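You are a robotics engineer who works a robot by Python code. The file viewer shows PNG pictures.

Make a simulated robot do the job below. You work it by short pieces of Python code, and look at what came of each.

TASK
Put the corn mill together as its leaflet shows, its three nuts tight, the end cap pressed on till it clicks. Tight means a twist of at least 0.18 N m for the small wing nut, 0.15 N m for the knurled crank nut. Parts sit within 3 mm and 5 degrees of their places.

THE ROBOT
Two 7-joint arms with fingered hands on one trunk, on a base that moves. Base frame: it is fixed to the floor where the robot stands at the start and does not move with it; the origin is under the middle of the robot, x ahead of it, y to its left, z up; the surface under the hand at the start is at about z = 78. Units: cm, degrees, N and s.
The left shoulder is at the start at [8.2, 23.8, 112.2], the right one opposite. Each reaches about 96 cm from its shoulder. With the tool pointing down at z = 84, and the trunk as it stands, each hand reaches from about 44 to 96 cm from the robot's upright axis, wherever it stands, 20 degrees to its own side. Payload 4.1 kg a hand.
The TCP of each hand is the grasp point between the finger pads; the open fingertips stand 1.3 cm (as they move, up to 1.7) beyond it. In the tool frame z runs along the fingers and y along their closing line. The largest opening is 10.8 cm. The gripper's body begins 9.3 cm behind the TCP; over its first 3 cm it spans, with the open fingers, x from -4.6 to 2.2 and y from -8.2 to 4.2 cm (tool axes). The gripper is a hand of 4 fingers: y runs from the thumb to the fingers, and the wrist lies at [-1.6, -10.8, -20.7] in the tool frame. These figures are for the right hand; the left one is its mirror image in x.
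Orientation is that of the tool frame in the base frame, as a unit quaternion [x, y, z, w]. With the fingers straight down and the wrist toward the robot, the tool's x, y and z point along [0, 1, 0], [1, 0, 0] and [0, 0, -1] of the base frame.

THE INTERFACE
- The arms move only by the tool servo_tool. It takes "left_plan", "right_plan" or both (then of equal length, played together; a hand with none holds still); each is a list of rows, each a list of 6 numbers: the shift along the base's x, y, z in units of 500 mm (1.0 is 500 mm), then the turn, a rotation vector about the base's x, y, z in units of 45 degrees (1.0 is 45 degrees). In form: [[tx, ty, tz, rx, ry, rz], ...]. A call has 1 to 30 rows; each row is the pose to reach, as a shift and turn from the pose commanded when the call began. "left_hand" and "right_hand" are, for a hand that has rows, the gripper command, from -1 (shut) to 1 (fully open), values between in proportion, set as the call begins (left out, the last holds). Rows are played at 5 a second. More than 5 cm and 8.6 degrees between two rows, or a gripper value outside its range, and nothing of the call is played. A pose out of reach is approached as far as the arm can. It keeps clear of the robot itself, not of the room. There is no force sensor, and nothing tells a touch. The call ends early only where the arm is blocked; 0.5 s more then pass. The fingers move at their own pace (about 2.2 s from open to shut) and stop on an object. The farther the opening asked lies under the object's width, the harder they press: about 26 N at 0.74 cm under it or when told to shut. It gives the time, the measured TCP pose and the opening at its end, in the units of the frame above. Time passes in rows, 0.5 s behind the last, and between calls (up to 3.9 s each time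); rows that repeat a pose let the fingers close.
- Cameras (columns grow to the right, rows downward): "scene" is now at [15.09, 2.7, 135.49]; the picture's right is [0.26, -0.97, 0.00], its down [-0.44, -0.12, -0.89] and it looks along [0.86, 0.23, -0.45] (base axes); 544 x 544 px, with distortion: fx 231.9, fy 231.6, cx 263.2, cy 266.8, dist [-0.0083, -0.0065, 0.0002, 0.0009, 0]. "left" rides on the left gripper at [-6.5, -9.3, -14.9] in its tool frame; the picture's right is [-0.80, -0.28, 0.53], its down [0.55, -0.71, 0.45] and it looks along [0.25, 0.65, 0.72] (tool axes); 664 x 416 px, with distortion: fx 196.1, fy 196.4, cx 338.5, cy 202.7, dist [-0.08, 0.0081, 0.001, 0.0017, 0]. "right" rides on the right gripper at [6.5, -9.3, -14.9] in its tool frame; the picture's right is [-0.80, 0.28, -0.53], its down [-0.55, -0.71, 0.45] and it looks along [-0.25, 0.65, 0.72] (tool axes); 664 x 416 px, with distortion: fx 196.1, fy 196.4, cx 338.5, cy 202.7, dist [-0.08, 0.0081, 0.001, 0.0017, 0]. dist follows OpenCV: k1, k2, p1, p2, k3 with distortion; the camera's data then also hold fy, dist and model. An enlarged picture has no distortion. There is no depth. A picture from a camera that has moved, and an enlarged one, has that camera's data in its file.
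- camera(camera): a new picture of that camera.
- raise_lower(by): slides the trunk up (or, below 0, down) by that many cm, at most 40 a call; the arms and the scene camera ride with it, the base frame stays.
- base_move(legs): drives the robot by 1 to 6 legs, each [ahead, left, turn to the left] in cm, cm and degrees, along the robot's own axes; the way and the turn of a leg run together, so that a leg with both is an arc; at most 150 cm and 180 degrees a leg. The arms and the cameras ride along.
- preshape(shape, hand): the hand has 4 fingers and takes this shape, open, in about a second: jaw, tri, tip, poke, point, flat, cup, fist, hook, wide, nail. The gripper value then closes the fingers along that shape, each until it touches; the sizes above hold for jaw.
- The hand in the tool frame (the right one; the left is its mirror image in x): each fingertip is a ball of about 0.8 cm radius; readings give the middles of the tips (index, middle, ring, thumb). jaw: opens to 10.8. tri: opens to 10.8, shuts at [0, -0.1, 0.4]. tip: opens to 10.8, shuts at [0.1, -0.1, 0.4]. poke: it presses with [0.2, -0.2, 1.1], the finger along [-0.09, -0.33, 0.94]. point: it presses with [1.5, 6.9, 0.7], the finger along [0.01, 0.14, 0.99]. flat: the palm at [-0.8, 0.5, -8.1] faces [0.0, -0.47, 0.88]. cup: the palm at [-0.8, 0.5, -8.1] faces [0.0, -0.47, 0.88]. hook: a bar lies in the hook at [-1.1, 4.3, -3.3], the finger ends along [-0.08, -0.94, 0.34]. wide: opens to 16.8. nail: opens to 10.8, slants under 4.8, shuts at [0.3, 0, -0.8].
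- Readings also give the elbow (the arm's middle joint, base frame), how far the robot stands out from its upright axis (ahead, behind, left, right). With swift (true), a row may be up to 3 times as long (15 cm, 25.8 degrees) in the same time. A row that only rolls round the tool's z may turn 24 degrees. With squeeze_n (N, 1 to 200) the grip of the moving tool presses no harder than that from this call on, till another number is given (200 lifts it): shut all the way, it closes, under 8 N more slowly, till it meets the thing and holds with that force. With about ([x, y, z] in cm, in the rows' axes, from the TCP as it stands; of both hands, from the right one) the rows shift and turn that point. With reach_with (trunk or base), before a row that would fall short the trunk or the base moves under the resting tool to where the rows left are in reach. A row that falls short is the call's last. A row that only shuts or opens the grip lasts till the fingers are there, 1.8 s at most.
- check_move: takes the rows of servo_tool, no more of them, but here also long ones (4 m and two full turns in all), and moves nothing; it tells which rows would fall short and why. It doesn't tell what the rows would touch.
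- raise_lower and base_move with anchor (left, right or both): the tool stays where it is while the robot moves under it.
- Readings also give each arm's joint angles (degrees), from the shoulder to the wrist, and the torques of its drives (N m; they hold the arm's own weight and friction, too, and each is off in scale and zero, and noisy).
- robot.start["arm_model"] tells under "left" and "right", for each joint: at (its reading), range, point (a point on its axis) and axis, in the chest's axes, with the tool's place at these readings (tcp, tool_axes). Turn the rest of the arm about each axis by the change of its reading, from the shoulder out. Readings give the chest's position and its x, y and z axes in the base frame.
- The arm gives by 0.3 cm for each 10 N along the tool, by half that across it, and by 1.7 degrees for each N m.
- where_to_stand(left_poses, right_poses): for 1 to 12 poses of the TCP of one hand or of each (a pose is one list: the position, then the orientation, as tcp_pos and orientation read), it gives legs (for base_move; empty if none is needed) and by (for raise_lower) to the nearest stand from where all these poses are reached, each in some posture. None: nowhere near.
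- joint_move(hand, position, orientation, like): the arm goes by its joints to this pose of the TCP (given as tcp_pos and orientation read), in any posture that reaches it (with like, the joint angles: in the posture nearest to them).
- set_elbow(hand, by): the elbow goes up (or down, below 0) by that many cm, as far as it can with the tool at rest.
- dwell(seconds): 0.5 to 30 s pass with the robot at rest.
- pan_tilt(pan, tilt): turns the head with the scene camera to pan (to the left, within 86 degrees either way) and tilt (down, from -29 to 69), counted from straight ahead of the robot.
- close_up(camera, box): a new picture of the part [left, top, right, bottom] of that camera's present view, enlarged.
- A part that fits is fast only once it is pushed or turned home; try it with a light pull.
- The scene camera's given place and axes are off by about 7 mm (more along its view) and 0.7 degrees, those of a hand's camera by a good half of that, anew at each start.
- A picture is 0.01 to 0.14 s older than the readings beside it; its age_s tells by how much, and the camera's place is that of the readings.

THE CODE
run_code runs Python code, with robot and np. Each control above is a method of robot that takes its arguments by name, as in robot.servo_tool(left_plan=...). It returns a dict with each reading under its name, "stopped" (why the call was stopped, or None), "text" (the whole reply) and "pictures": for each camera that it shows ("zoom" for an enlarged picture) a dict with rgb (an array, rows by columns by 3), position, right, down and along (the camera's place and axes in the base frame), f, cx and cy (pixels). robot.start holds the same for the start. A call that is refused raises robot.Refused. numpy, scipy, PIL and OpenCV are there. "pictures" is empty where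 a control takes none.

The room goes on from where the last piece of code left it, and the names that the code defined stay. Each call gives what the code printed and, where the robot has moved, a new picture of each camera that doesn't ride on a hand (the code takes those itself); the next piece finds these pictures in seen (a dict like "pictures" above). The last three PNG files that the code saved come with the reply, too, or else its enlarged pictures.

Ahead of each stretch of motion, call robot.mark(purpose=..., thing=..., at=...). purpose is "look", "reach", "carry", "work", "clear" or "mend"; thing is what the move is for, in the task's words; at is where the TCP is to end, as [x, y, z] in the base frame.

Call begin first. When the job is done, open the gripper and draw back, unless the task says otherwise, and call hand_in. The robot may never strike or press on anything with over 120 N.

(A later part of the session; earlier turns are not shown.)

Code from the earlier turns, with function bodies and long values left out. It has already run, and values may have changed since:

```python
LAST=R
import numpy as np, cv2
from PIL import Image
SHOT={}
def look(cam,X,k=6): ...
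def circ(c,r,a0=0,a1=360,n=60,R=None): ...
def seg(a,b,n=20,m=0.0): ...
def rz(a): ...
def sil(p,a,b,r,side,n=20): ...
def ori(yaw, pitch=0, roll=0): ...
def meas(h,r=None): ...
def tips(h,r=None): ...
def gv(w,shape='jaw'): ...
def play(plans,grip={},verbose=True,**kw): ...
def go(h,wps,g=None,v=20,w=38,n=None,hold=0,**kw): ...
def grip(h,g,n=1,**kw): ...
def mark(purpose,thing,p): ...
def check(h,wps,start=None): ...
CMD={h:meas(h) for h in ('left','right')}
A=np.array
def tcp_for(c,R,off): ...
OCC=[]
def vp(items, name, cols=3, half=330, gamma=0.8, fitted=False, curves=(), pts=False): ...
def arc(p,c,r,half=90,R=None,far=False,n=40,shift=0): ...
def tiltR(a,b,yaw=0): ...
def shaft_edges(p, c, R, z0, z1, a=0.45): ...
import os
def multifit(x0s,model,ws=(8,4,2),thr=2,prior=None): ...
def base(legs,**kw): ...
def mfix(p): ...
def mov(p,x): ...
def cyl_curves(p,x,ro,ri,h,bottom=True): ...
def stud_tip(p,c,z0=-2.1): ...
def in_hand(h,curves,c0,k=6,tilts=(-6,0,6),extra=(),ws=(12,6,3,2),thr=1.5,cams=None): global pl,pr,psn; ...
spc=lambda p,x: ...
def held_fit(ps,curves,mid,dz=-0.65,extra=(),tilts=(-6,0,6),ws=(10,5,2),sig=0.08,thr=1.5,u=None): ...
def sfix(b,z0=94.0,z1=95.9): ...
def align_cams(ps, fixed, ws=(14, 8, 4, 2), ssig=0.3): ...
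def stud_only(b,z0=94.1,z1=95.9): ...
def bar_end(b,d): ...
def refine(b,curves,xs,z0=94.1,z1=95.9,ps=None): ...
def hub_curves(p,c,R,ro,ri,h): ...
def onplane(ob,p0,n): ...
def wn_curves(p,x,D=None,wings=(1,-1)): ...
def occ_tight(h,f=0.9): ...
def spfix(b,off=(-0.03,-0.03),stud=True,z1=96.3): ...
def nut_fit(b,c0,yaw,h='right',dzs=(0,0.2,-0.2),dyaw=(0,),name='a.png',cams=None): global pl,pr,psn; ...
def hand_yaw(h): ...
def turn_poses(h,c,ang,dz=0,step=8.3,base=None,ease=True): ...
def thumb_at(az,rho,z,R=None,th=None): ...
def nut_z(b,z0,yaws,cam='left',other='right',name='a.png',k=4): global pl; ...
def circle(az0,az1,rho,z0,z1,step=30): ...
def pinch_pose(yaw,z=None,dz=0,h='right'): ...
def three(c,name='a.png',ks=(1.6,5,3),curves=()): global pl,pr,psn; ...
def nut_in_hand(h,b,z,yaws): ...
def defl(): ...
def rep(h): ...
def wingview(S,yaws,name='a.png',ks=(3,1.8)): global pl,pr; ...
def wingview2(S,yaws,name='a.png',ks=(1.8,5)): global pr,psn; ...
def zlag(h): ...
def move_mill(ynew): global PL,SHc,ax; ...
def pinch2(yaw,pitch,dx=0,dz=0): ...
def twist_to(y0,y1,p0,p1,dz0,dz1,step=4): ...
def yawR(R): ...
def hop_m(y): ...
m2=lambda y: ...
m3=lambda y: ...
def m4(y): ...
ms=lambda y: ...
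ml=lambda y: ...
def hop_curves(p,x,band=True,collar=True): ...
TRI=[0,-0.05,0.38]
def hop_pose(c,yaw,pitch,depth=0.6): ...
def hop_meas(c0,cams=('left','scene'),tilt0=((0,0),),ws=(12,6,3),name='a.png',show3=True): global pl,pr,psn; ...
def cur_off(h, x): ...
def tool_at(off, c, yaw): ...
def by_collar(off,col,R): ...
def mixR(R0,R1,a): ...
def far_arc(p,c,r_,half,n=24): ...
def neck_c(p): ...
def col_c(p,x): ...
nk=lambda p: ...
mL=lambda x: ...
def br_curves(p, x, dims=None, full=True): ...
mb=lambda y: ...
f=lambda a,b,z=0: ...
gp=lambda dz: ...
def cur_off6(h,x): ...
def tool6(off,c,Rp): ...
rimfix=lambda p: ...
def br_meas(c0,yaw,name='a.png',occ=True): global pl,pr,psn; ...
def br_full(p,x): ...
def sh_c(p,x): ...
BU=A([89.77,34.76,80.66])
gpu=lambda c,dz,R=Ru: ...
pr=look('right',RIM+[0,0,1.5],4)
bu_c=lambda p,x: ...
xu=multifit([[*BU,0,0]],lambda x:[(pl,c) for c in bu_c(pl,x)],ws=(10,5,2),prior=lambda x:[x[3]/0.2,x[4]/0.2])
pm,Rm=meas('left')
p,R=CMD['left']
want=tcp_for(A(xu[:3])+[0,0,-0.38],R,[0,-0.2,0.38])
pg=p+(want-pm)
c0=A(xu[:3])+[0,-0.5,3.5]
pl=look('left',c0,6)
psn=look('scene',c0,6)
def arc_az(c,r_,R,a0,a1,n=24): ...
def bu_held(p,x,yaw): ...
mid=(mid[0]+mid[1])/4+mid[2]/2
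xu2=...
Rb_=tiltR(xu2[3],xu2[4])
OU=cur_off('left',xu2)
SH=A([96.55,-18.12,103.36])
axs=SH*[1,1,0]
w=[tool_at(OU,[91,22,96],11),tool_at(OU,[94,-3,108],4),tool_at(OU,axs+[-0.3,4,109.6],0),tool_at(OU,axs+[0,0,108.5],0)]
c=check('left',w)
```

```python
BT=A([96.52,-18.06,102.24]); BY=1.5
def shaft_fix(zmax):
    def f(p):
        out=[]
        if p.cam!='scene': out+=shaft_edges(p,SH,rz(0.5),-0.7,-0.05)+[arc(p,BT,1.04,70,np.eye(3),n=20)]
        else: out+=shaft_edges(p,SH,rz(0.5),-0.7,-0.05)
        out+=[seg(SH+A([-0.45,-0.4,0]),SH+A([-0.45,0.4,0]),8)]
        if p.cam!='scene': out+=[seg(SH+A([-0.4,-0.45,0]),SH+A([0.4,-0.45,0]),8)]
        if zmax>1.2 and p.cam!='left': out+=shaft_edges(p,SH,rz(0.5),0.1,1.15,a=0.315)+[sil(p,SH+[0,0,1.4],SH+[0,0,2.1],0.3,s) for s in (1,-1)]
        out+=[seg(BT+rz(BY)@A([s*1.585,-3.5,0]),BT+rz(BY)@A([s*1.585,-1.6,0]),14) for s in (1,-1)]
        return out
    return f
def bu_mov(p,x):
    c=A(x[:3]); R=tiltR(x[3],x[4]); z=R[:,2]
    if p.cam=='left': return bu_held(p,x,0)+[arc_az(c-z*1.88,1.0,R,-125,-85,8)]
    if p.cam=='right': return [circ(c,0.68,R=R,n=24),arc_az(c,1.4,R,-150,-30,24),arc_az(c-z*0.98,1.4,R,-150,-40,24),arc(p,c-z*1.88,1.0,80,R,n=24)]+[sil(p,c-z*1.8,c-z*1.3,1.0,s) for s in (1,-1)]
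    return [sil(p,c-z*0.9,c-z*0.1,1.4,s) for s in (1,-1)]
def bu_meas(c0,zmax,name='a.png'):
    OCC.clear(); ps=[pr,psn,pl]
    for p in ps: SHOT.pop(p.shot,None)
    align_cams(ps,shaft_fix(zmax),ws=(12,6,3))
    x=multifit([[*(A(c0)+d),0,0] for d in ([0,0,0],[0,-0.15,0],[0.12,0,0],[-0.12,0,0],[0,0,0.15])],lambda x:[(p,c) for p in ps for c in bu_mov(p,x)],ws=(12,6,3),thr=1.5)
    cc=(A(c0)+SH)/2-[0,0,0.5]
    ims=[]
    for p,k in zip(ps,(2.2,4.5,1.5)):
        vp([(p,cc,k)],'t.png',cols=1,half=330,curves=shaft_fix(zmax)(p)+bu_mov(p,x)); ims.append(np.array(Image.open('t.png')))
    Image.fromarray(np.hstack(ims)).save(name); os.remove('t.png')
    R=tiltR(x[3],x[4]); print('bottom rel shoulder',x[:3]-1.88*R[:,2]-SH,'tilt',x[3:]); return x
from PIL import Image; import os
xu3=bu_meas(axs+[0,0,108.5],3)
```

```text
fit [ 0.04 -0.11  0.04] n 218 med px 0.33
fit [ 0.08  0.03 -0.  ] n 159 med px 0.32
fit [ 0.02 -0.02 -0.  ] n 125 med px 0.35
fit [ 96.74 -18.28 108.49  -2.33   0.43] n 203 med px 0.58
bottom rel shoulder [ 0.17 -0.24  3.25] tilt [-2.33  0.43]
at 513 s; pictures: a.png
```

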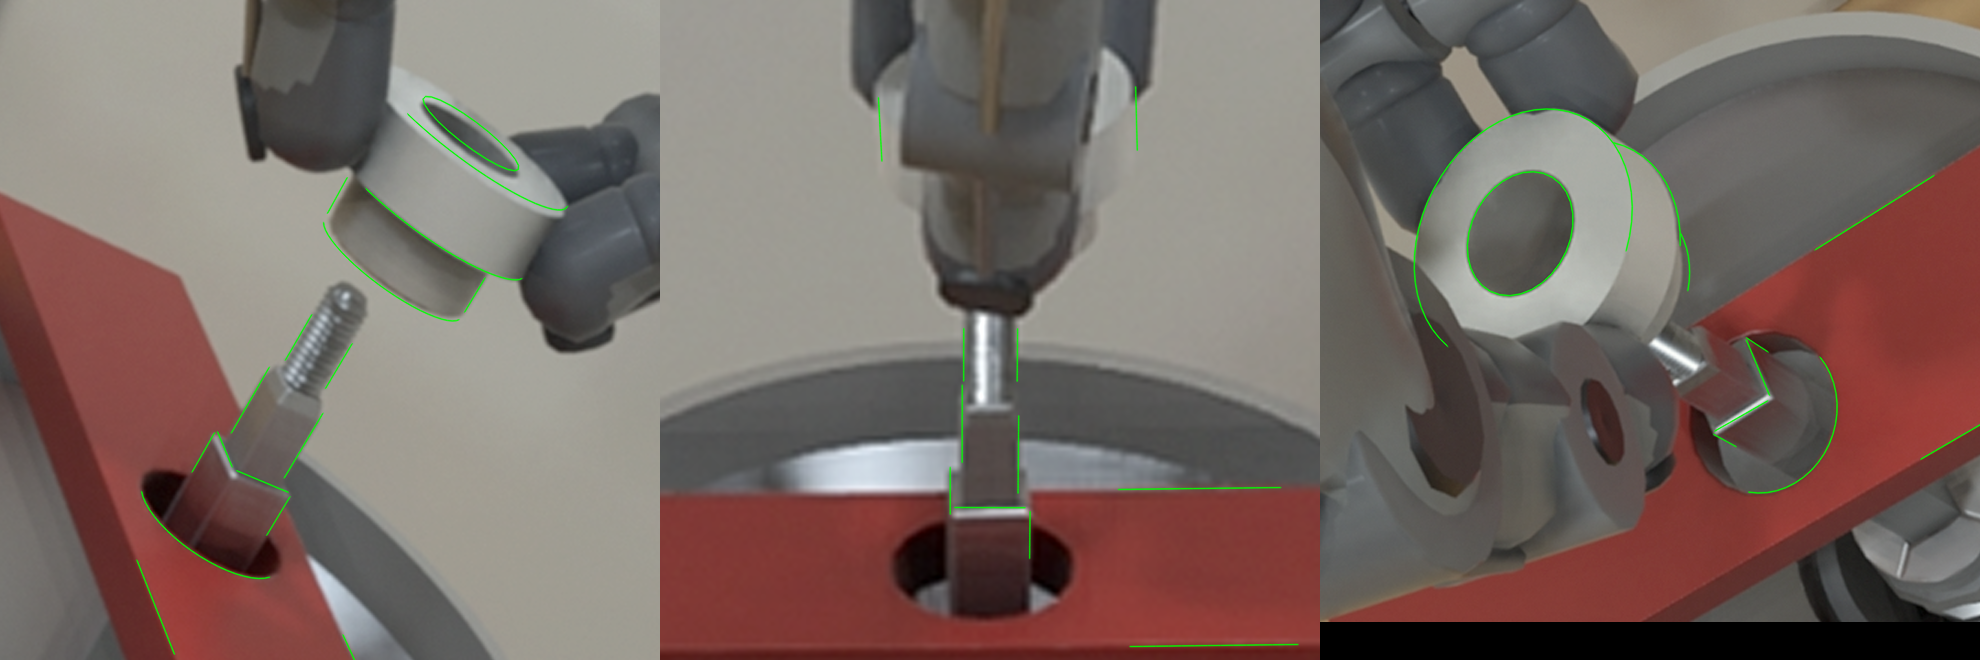

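```python
xu3[3]*=0.6
OU=cur_off('left',xu3)
go('left',[tool_at(OU,axs+[0,0,107.9],0),tool_at(OU,axs+[0,0,105.6],0)],v=4)
three(axs+[0,0,104.2],'a.png',ks=(2.2,4.5,1.5))
xu4=bu_meas(axs+[0,0,105.6],0)
```

```text
left t514.5 tcp [ 96.31 -18.13 105.27] err [-0.06 -0.01 -0.01] rot err [ 0.22 -0.02  0.26] w 2.07 q [76.6, 29.2, -61.8, 94.1, 44.2, -90.3, 74.0] stopped None
fit [ 0.1  -0.01 -0.03] n 120 med px 0.34
fit [0.06 0.04 0.01] n 91 med px 0.23
fit [ 0.04  0.27 -0.04] n 80 med px 0.45
fit [ 96.53 -18.14 105.5    4.6   -0.31] n 191 med px 0.57
bottom rel shoulder [-0.01  0.13  0.26] tilt [ 4.6  -0.31]
at 514 s; pictures: scene, a.png
```

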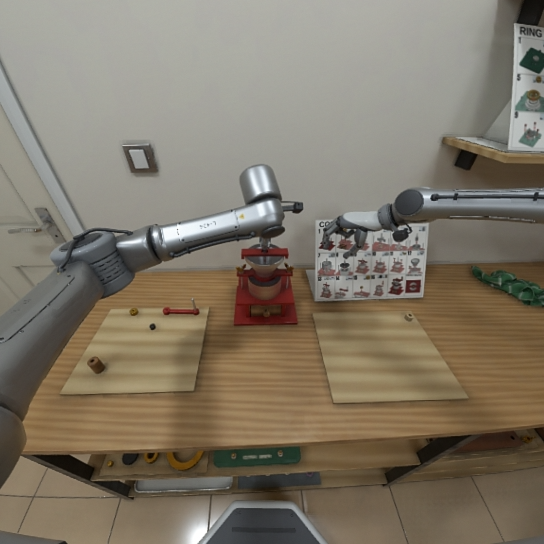

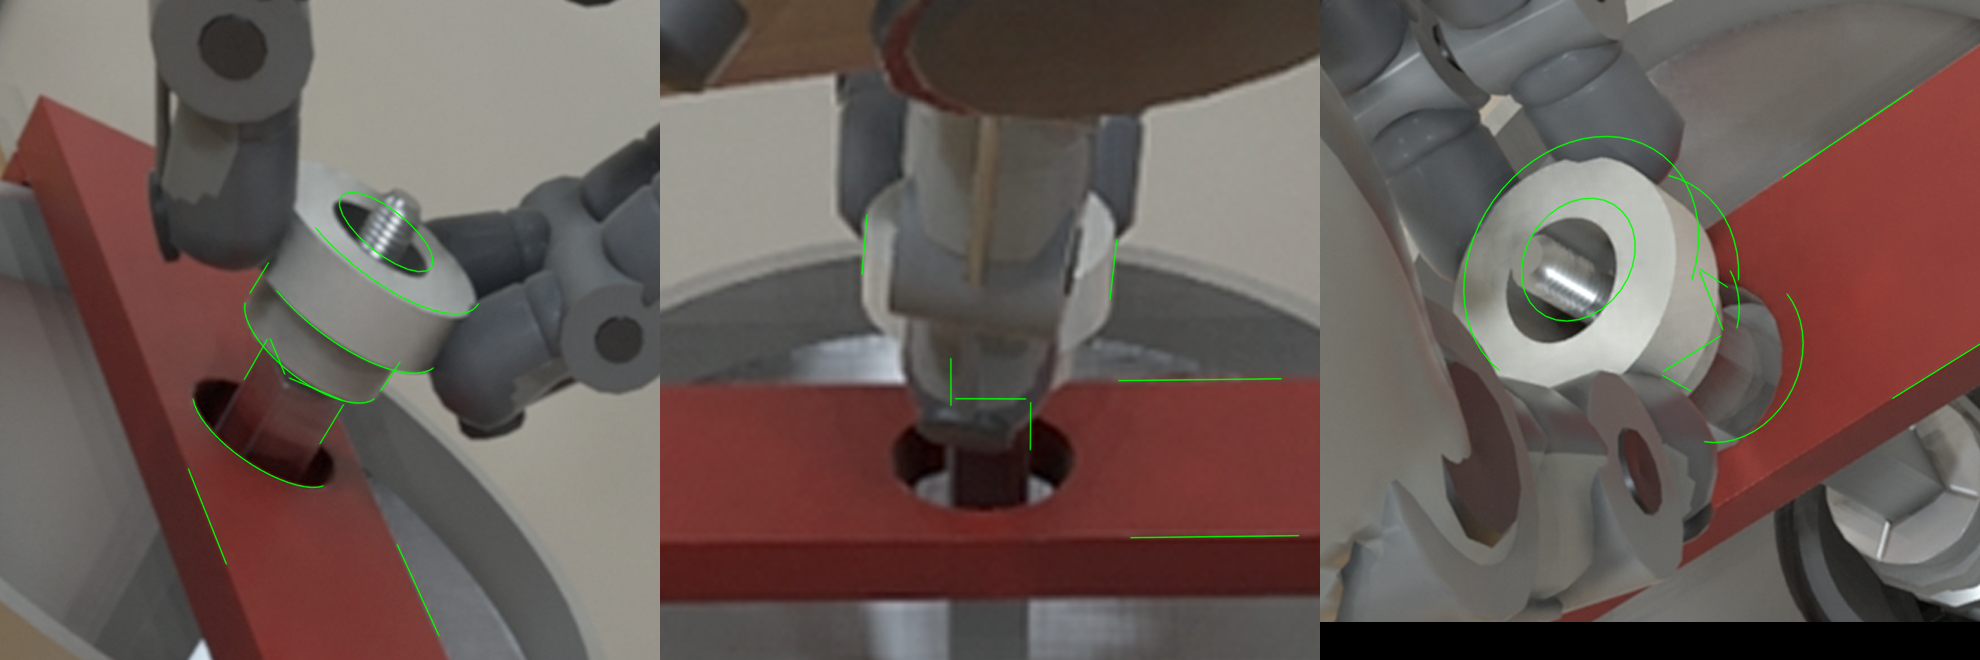

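```python
def shaft_fix(zmax):
    def f(p):
        out=[seg(BT+rz(BY)@A([s*1.585,-3.5,0]),BT+rz(BY)@A([s*1.585,-1.8,0]),14) for s in (1,-1)]
        if p.cam=='right': out+=shaft_edges(p,SH,rz(0.5),-0.8,-0.2)+[arc(p,BT,1.04,70,np.eye(3),n=20)]+[sil(p,SH+[0,0,2.25],SH+[0,0,2.55],0.3,s) for s in (1,-1)]
        elif p.cam=='scene': out+=shaft_edges(p,SH,rz(0.5),-4,-2.8)+[arc(p,BT,1.04,100,np.eye(3),n=24)]
        else: out+=[arc_az(BT,1.04,np.eye(3),-160,-50,20)]+[sil(p,SH+[0,0,1.7],SH+[0,0,2.5],0.3,s) for s in (1,-1)]
        return out
    return f
xu4=bu_meas(axs+[0,0,105.55],0)
```

```text
fit [ 0.06 -0.09  0.01] n 142 med px 0.41
fit [0.02 0.03 0.03] n 100 med px 0.11
fit [ 0.04 -0.04 -0.01] n 91 med px 0.33
fit [ 96.51 -18.11 105.39   1.54   0.68] n 226 med px 0.45
bottom rel shoulder [-0.06  0.06  0.15] tilt [1.54 0.68]
at 514 s; pictures: a.png
```

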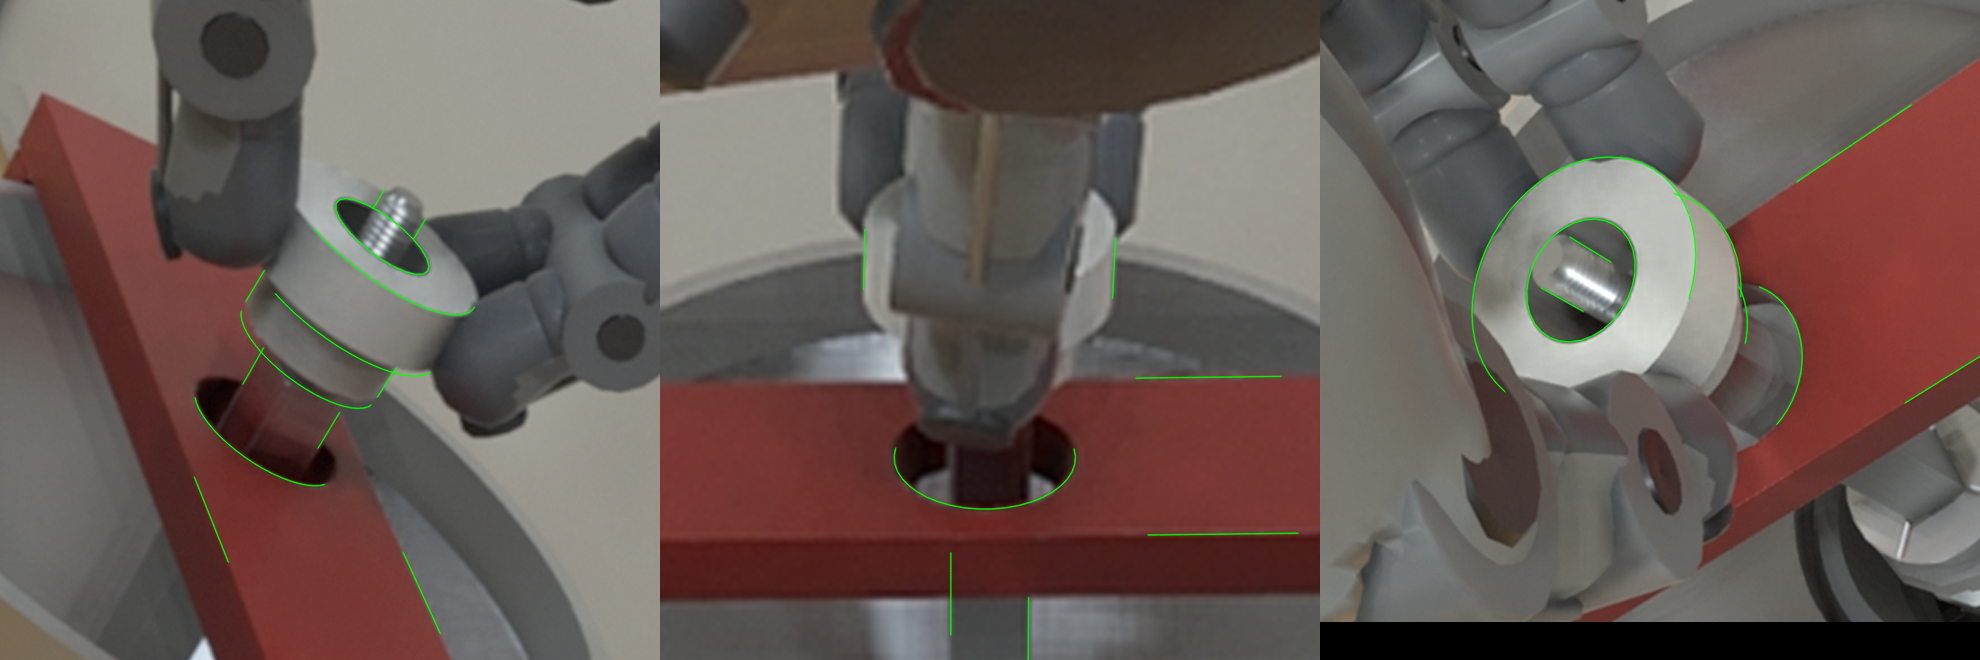

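```python
xu4[3]*=0.7; xu4[4]*=0.7
OU=cur_off('left',xu4)
a1=A([96.54,-18.12,0]); a2=A([96.53,-18.08,0])
go('left',[tool_at(OU,a1+[0,0,105.1],0),tool_at(OU,a1+[0,0,104.5],0),tool_at(OU,a2+[0,0,104.15],0),tool_at(OU,a2+[0,0,103.62],0)],v=1.5)
print(LAST['left_fingertips'])
three(axs+[0,0,103.2],'a.png',ks=(2.2,4.5,1.5))
```

```text
left t516.4 tcp [ 96.33 -17.94 103.59] err [-0.06  0.14  0.09] rot err [0.31 0.07 0.26] w 2.15 q [74.6, 29.2, -62.2, 94.5, 42.2, -88.6, 74.8] stopped None
[[-1.02, 1.65, 0.39], [0.89, 1.7, 0.49], [2.68, -0.39, -7.12], [0.02, -1.9, 0.3]]
at 516 s; pictures: scene, a.png
```

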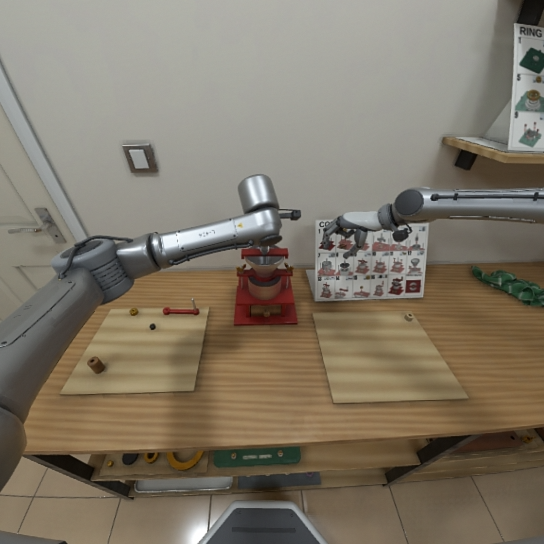

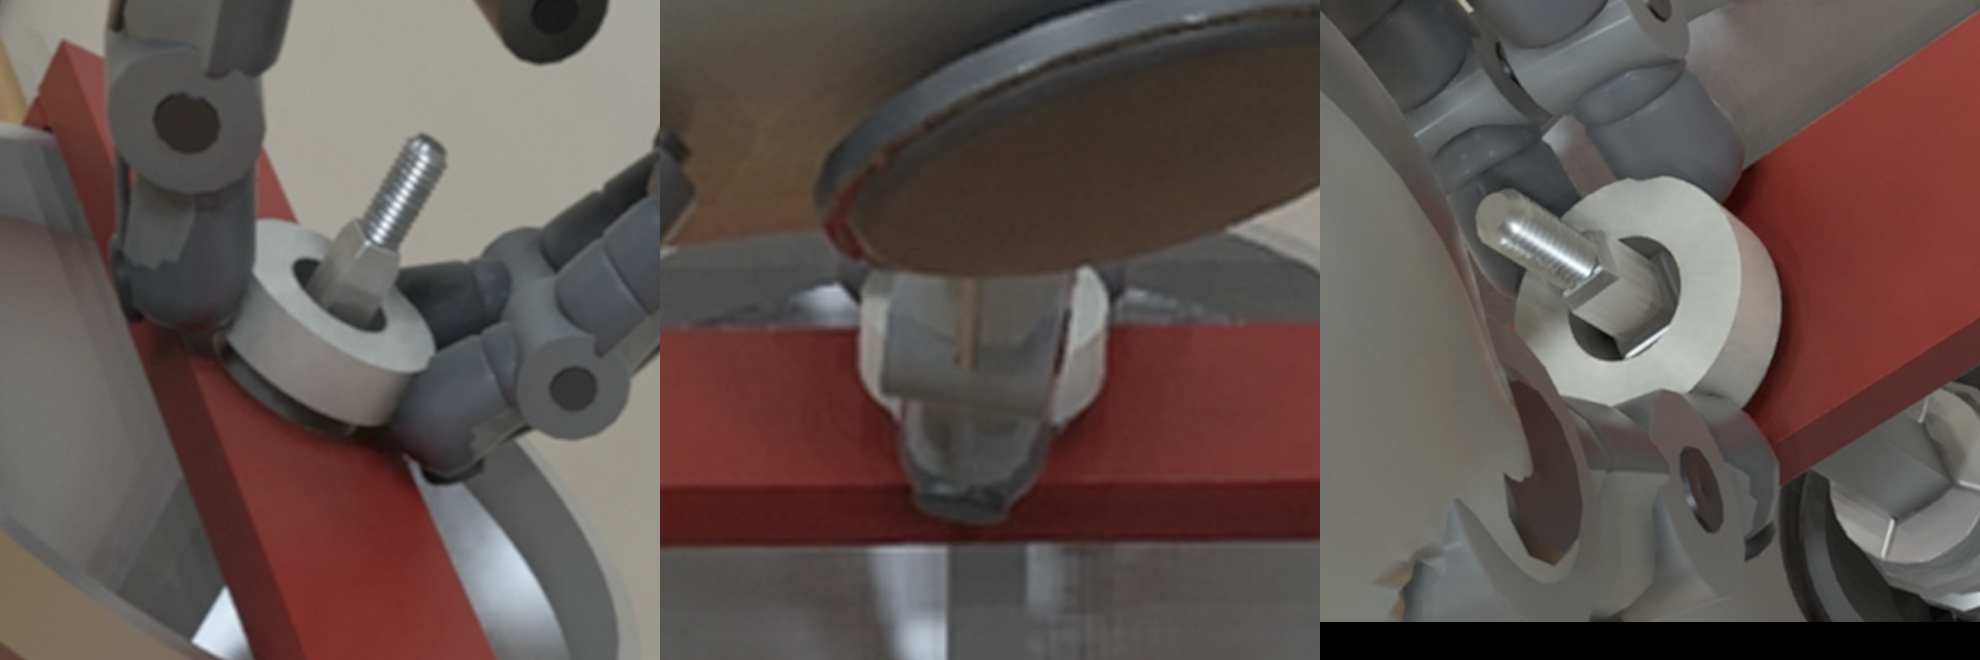

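```python
p,R=CMD['left']
mark('clear','white bush',p+[0,0,1.2])
play({'left':[(p,R)]*2+[(p+[0,0,0.3],R),(p+[0,0,0.9],R),(p+[0,0,1.2],R)]},{'left':gv(4.0,'tri')},squeeze_n=200)
three(axs+[0,0,103.2],'a.png',ks=(2.2,4.5,1.5))
```

```text
left t518.7 tcp [ 96.28 -18.02 104.63] err [-0.11  0.06 -0.07] rot err [0.31 0.07 0.26] w 4.02 q [75.5, 29.3, -61.5, 94.5, 43.0, -89.4, 74.4] stopped None
at 519 s; pictures: scene, a.png
```

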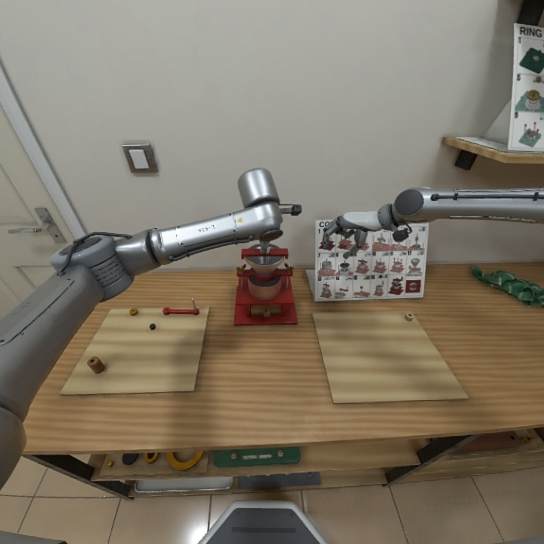

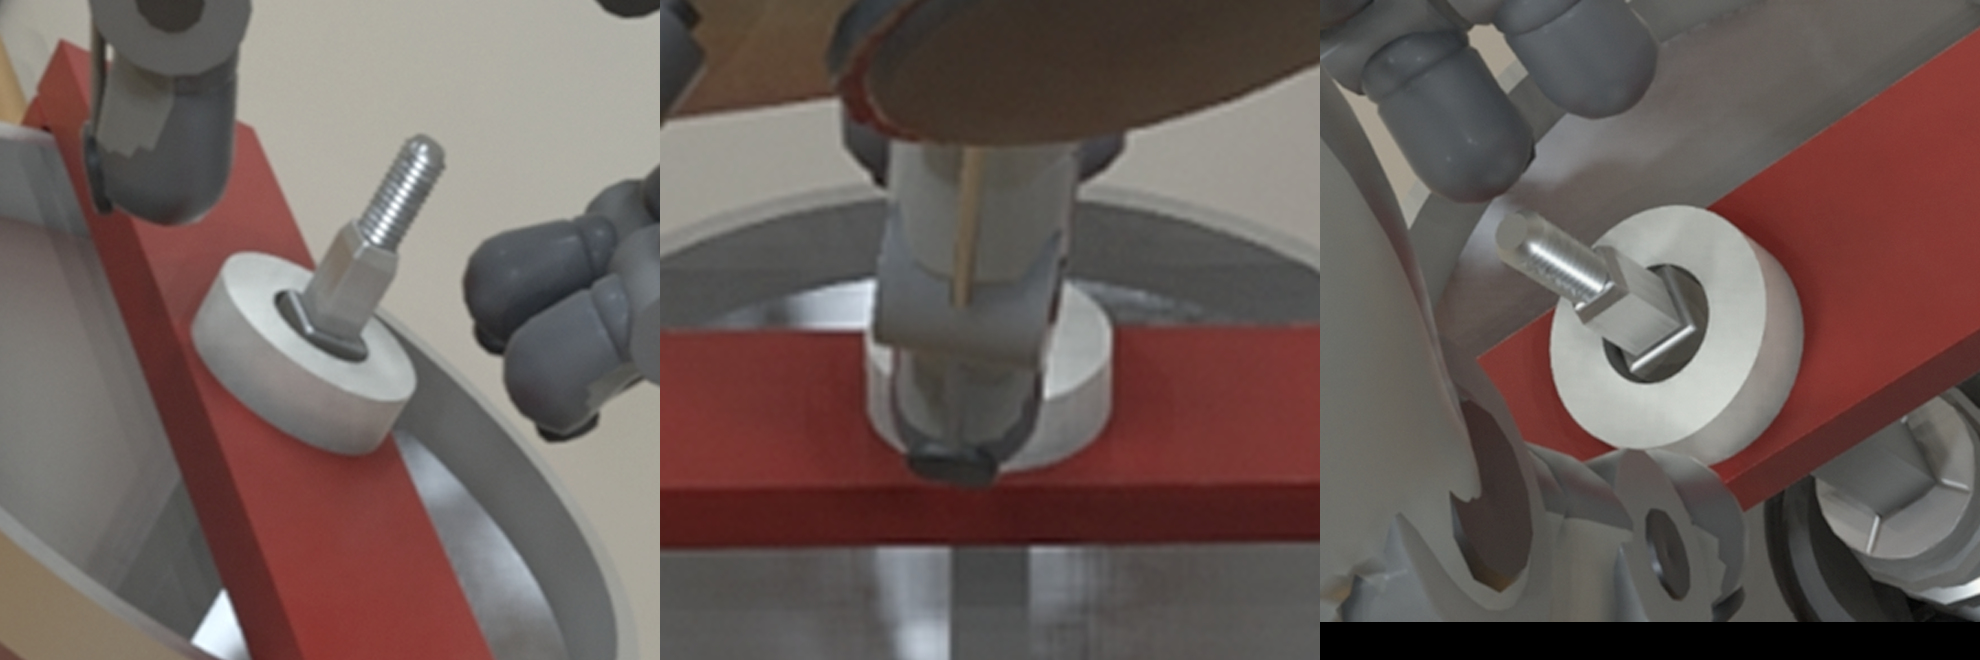

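```python
OCC.clear()
def sq_c(p,x):
    c=A(x[:3]); R=rz(x[3]); a=x[4]; h1=x[5]
    out=[circ(c+[0,0,2.68],0.19,n=16)]+[sil(p,c+[0,0,1.4],c+[0,0,2.5],0.3,s) for s in (1,-1)]+shaft_edges(p,c,R,0.15,1.1,a=a)
    out+=[seg(c+R@A([-0.45,-0.35,0]),c+R@A([-0.45,0.35,0]),8),seg(c+R@A([-0.35,-0.45,0]),c+R@A([0.35,-0.45,0]),8)]
    out+=[seg(c+R@A([-a,-0.25,h1]),c+R@A([-a,0.25,h1]),8),seg(c+R@A([-0.25,-a,h1]),c+R@A([0.25,-a,h1]),8),seg(c+R@A([-a,-a,0.15]),c+R@A([-a,-a,1.1]),10)]
    return out
for p in (pr,pl): SHOT.pop(p.shot,None)
align_cams([pr,pl],lambda p:[arc_az(BT+[0,0,1.0],1.4,np.eye(3),-170,60 if p is pl else -10,30),arc(p,BT,1.4,70,np.eye(3),n=20)]+[seg(BT+rz(BY)@A([s*1.585,-3.5,0]),BT+rz(BY)@A([s*1.585,-1.8,0]),14) for s in (1,-1)],ws=(10,5,2))
xs=multifit([[*SH,a,0.315,1.25] for a in (-2,1,4)],lambda x:[(p,c) for p in (pl,pr) for c in sq_c(p,x)],ws=(8,4,2))
vp([(pl,SH+[0,0,1],2.4),(pr,SH+[0,0,1],3.2)],'a.png',half=400,fitted=True)
CK=A([91.78,16.73,80.3])
pc=look('scene',CK+[0,-5,1.5],6); vp([(pc,CK+[0,-5,1.5],4.5)],'b.png',cols=1,half=600)
```

```text
fit [-0.02 -0.15  0.14] n 80 med px 0.39
fit [0.19 0.04 0.01] n 69 med px 0.22
fit [ 96.52 -18.09 103.42   3.19   0.32   1.35] n 300 med px 0.36
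at 519 s; pictures: a.png, b.png
```

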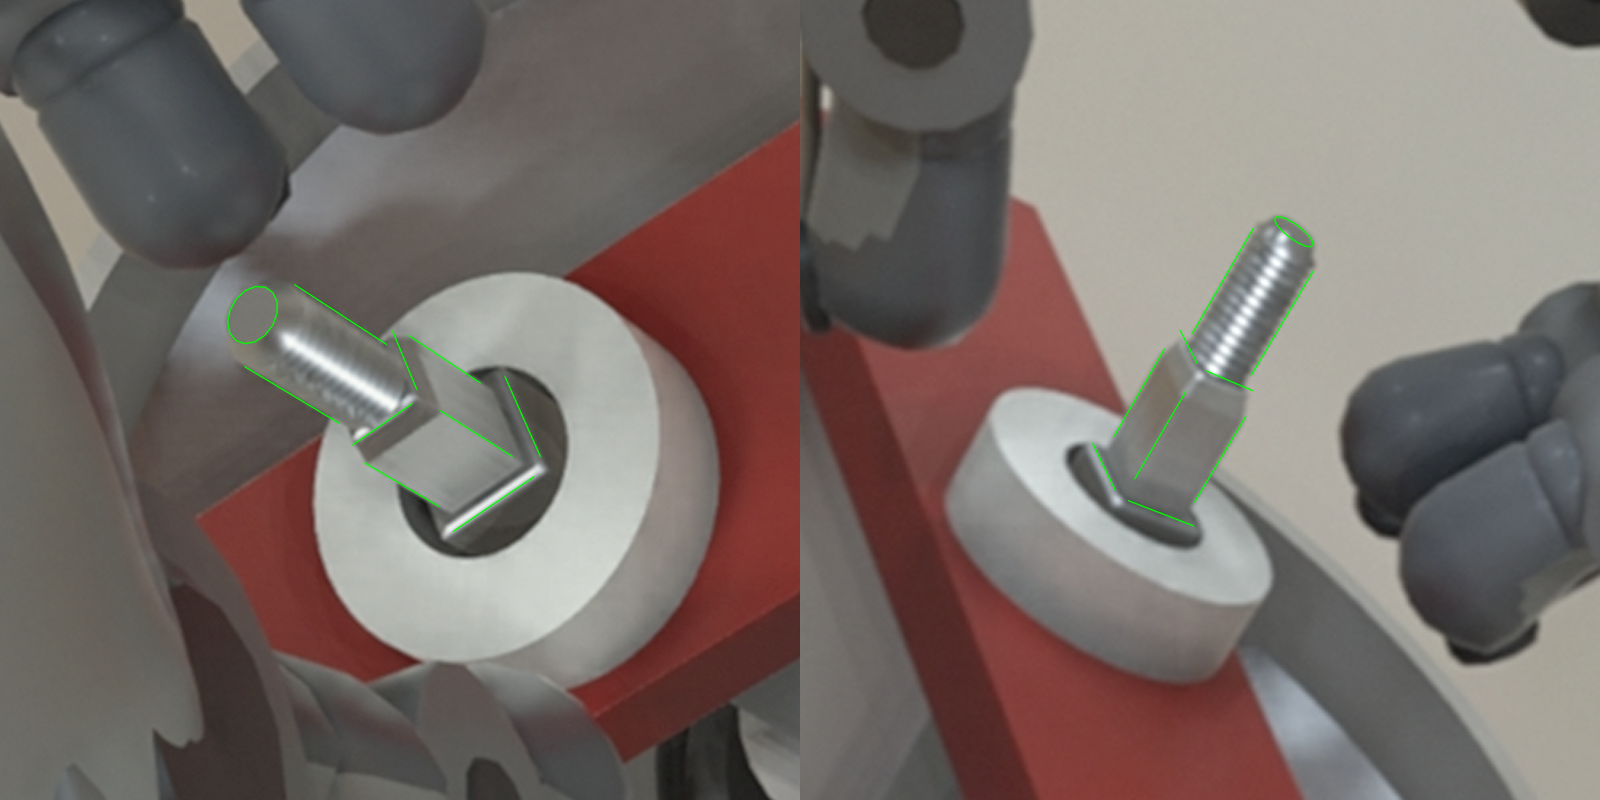

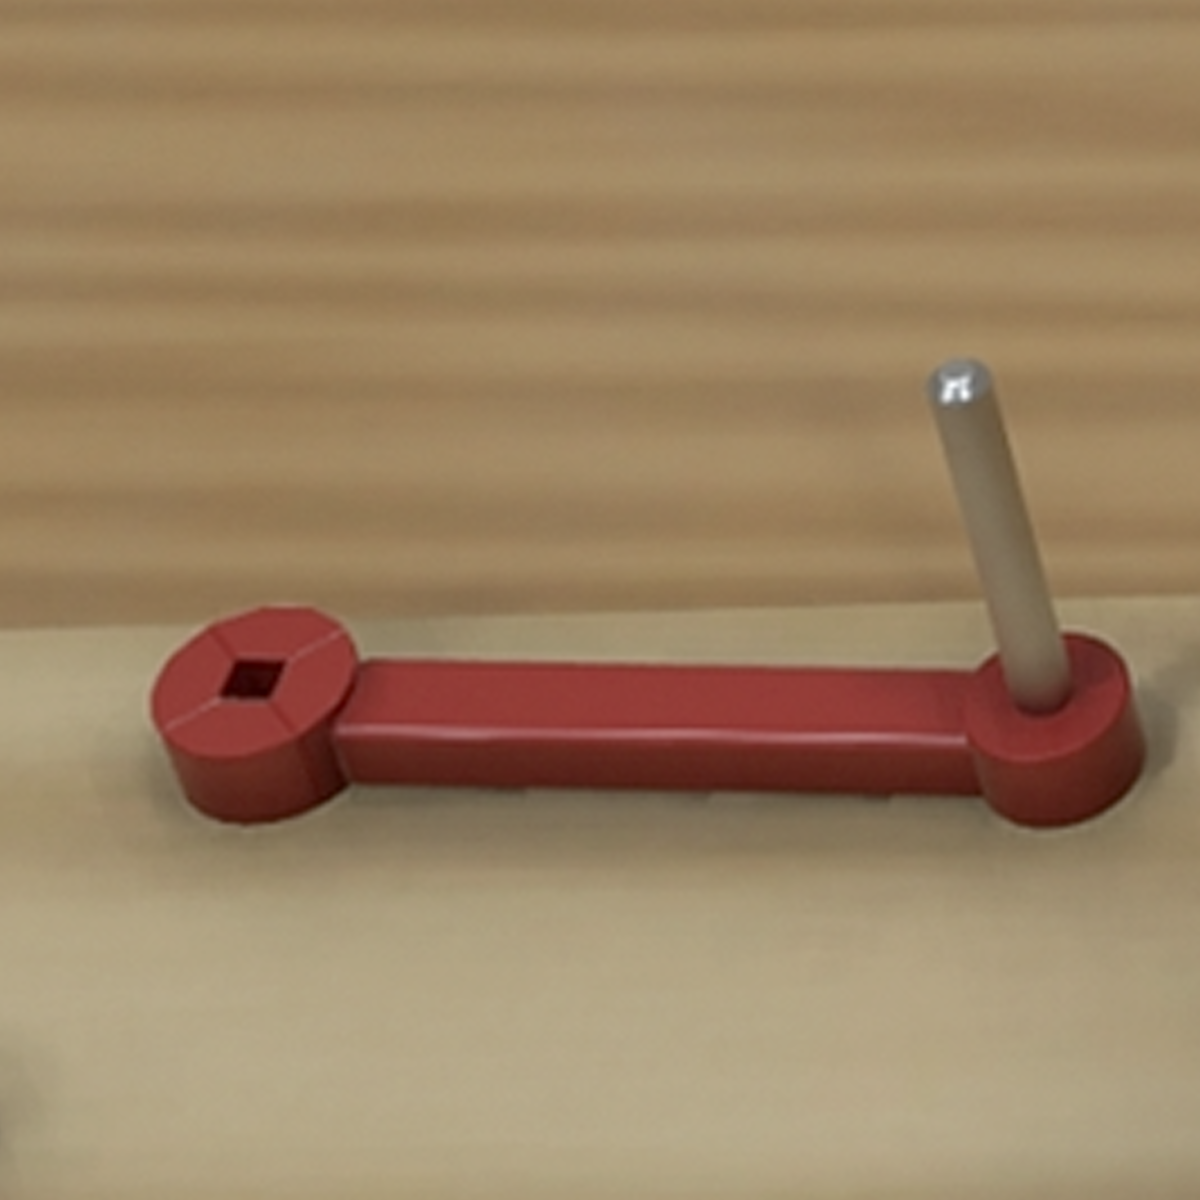

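```python
SH=A([96.52,-18.09,103.42]); SQY=3.2; axs=SH*[1,1,0]
CKD=dict(r1=1.2,h1=1.4,a=0.34,L=10.0,w=0.68,dz=0.3,ha=1.1,r2=1.0,dz2=0.0,rp=0.35,hp=5.7)
def ck_curves(p,x,D=None,parts='hsapq'):
    D=CKD if D is None else D
    c=A(x[:3]); R=tiltR(x[3],x[4])@rz(x[5]); f=lambda a,b,z=0:c+R@A([a,b,z]); z=R[:,2]; out=[]
    if 'h' in parts: out+=[circ(c,D['r1'],R=R,n=32),arc_az(c-z*D['h1'],D['r1'],R,*((110,230) if p.cam!='right' else (150,225)),14)]
    if 's' in parts: a=D['a']; out+=[seg(f(s*a,-a*.8),f(s*a,a*.8),6) for s in (1,-1)]+[seg(f(-a*.8,s*a),f(a*.8,s*a),6) for s in (1,-1)]
    if 'a' in parts: out+=[seg(f(D['w'],-1.8,-D['dz']-0.03),f(D['w'],-D['L']+1.5,-D['dz']-0.03),30),seg(f(-D['w'],-1.8,-D['dz']-D['ha']),f(-D['w'],-D['L']+1.5,-D['dz']-D['ha']),30)]
    c2=f(0,-D['L'],-D['dz2'])
    if 'p' in parts: out+=[sil(p,c2+z*1.2,c2+z*(D['hp']-0.4),D['rp'],s) for s in (1,-1)]
    if 'q' in parts: out+=[arc_az(c2,D['r2'],R,130,330,24),arc_az(f(0,-D['L'],-D['h1']),D['r2'],R,130,240 if p.cam!='right' else 320,14)]
    return out
keys=['r1','h1','a','L','w','dz','r2','dz2','rp']
def mk(y):
    D=dict(CKD); D.update(zip(keys,y[3:])); D['ha']=D['h1']-D['dz']; return D
mc=lambda y:[(pc,c) for c in ck_curves(pc,[y[0],y[1],80.2,0,0,y[2]],mk(y))]
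y0=[CKD[k] for k in keys]
yk=multifit([[91.75+d,16.73+e,a]+y0[:3]+[L_]+y0[4:] for d in (0,0.2) for e in (0,-0.15) for a in (-1.5,-0.5) for L_ in (10.0,10.3)],mc,ws=(10,5,2),prior=lambda y:[(y[8]-0.3)/0.05])
print(mk(yk))
D=mk(yk); c2=A([yk[0],yk[1],80.2])+rz(yk[2])@A([0,-D['L'],0])
vp([(pc,CK+[0,-5,1.5],4.5)],'b.png',cols=1,half=600,curves=[c for _,c in mc(yk)]+[circ(c2+[0,0,h_],0.22) for h_ in (5.4,5.8)])
```

```text
fit [91.78 16.69 -1.    1.28  1.39  0.34 10.49  0.62  0.23  1.09  0.04  0.39] n 209 med px 0.14
{'r1': np.float64(1.2815539049632572), 'h1': np.float64(1.384762902033993), 'a': np.float64(0.34365887585615523), 'L': np.float64(10.494767180498368), 'w': np.float64(0.6200758755096671), 'dz': np.float64(0.22608580949531443), 'ha': np.float64(1.1586770925386787), 'r2': np.float64(1.094901768166921), 'dz2': np.float64(0.043068059221949916), 'rp': np.float64(0.3909321689319269), 'hp': 5.7}
at 519 s; pictures: b.png
```

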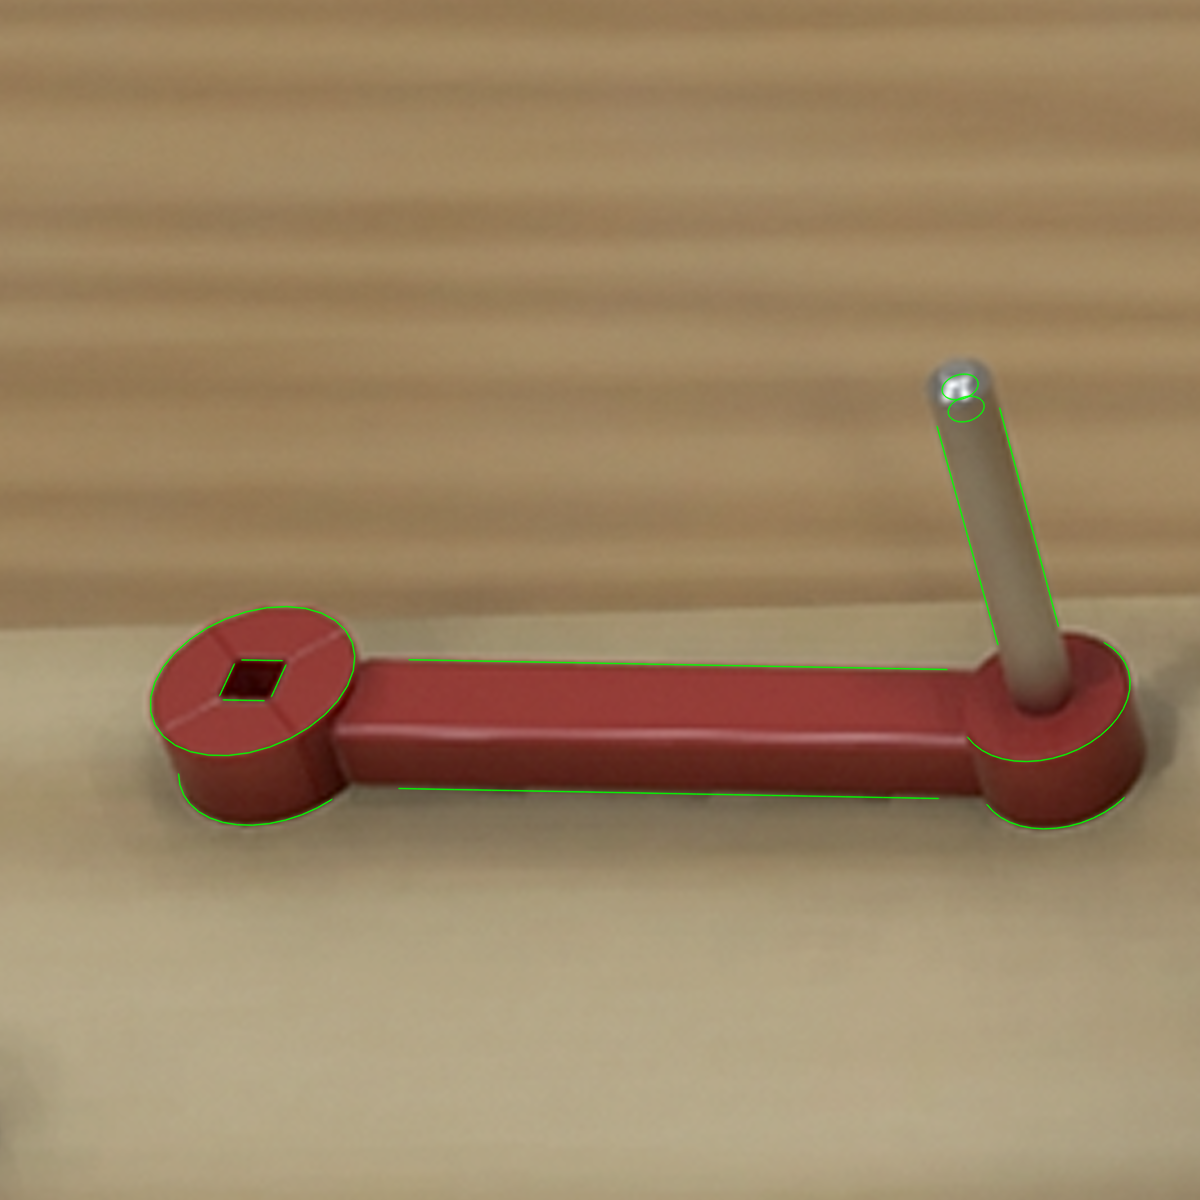

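```python
CKD=dict(r1=1.28,h1=1.4,a=0.345,L=10.5,w=0.65,dz=0.2,ha=0.97,r2=1.1,dz2=0.02,rp=0.39,hp=6.05)
CK=A([yk[0],yk[1],80.2]); CKY=yk[2]
Rk=ori(CKY,0,0); G=CK+rz(CKY)@A([0,-5.8,-0.55])
p,R=CMD['left']
w=[(p+[0,0.3,3.6],R),(A([95,-8,108]),Rk),(A([92.2,10,92]),Rk),(tcp_for(G+[0,0,2.4],Rk,TRI),Rk)]
c=check('left',w); print(c['text'][:60])
mark('reach','crank',tcp_for(G,Rk,TRI))
go('left',w,g=gv(3.0,'tri'),v=22)
cc=CK+[0,-6,1]
pl=look('left',cc,2.6); occ_tight('left',1.0)
xk=multifit([[*(CK+d),0,0,CKY] for d in ([0,0,0],[0.2,0,0],[0,0.2,0],[0,-0.2,0])],lambda x:[(pl,c) for c in ck_curves(pl,x)],ws=(10,5,2),prior=lambda x:[x[3]/0.3,x[4]/0.3])
vp([(pl,cc,1.9)],'a.png',cols=1,half=450,fitted=True)
print((tips('left')-xk[:3])@rz(xk[5]))
```

```text
4 rows: every row is in reach
left fingertips at the last pose, as now bent (base frame): [[84.1, 44.0, 82.0], [83.4, 45.7, 82.0], [79.6, 46.2, 88.4], [78.5, 43.1, 82.1]]
every row is in reach
left fingertips at the last pose, as n
left t522.6 tcp [91.56 10.98 82.38] err [-0.17  0.09 -0.05] rot err [0.19 0.13 0.18] w 3.08 q [40.7, 55.3, -57.5, 102.6, 31.5, -60.4, 61.8] stopped None
fit [91.61 16.83 80.15  0.02  0.06 -0.03] n 111 med px 0.26
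[[ 2.23 -6.83  1.81]
 [ 2.23 -5.03  1.83]
 [-0.65 -3.19  8.18]
 [-2.29 -5.73  1.96]]
at 523 s; pictures: scene, a.png
```

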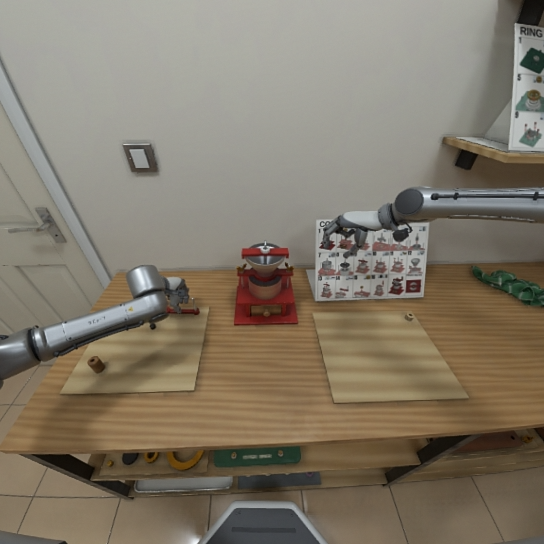

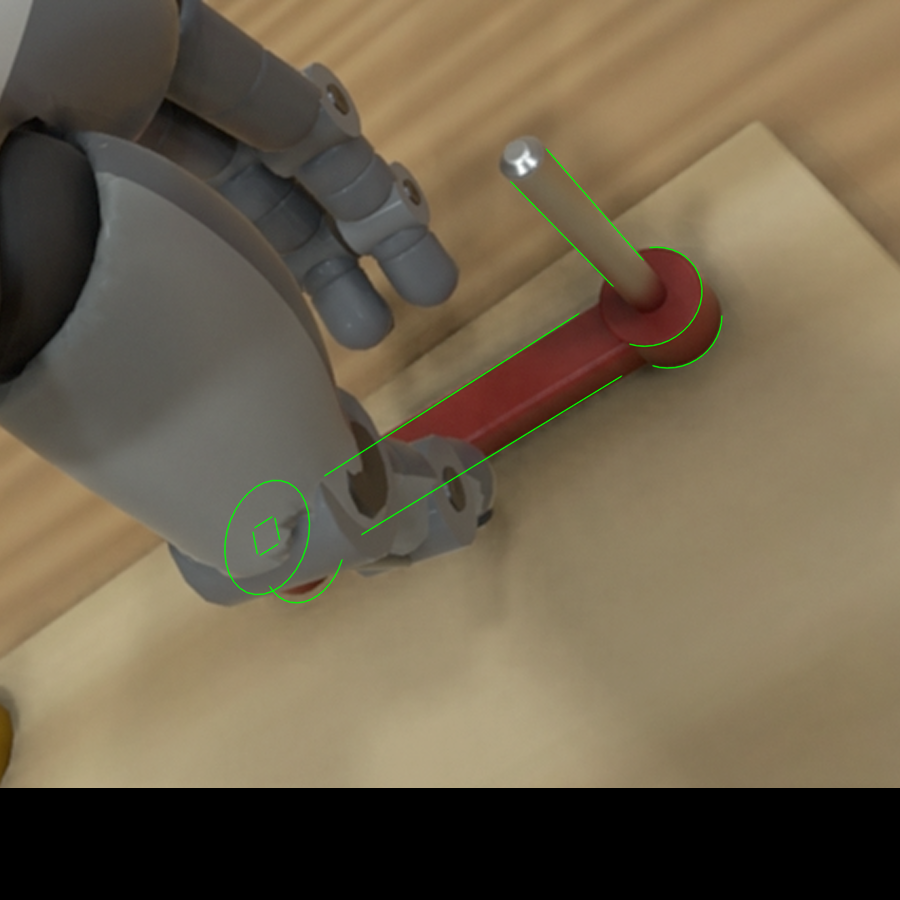

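```python
p,R=CMD['left']; pg=p+[0.03,0.05,-2.36]
go('left',[(pg,R)],v=6)
grip('left',-1,squeeze_n=13); print(LAST['left_fingertips'],LAST['left_width'])
mark('carry','crank',SH+[0.3,-5.8,1.1])
go('left',[(pg+[0,0,3.5],R)],v=8); print(LAST['left_fingertips'],LAST['left_width'])
c0=A(xk[:3])+[0,0,3.5]; cc=c0+[0,-6,1]
pl=look('left',cc,2.6); psn=look('scene',cc,6); pr=look('right',cc,6); occ_tight('left',1.0)
xk2=multifit([[*(c0+d),a,b,-0.8] for d in ([0,0,0],) for a in (-3,0,3) for b in (-8,0,8)],lambda x:[(pl,c) for c in ck_curves(pl,x,parts='apq')],ws=(12,6,3))
vp([(pl,cc,1.4),(psn,cc,2.5),(pr,cc,2)],'a.png',half=330,curves=ck_curves(pl,xk2))
print((tips('left')-xk2[:3])@(tiltR(xk2[3],xk2[4])@rz(xk2[5])))
```

```text
left t523.5 tcp [91.53 11.04 80.12] err [-0.23  0.1   0.05] rot err [0.29 0.19 0.18] w 3.11 q [39.3, 53.7, -58.0, 100.0, 29.7, -58.4, 61.6] stopped None
left t525.0 tcp [91.53 11.05 80.1 ] err [-0.24  0.11  0.03] rot err [0.19 0.13 0.18] w 1.28 q [39.2, 53.7, -58.0, 100.0, 29.6, -58.3, 61.6] stopped None
[[-0.83, 1.14, 0.4], [0.87, 1.2, 0.24], [2.6, -0.75, -6.21], [-0.02, -1.36, 0.33]] 1.28
left t526.3 tcp [91.67 11.04 83.64] err [-0.09  0.1   0.07] rot err [0.19 0.13 0.18] w 1.07 q [41.6, 56.4, -57.6, 103.7, 32.7, -61.1, 62.0] stopped None
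[[-0.98, 1.21, 0.47], [0.9, 1.22, 0.39], [2.63, -0.48, -7.0], [-0.04, -1.31, 0.34]] 1.07
<string>:83: RuntimeWarning: invalid value encountered in sqrt
fit [91.62 16.81 83.52 -0.61 -1.02  1.06] n 96 med px 0.19
[[ 1.11 -6.78 -0.45]
 [ 1.18 -4.91 -0.34]
 [-0.31 -3.23  7.1 ]
 [-1.37 -5.76 -0.26]]
at 526 s; pictures: scene, a.png
```

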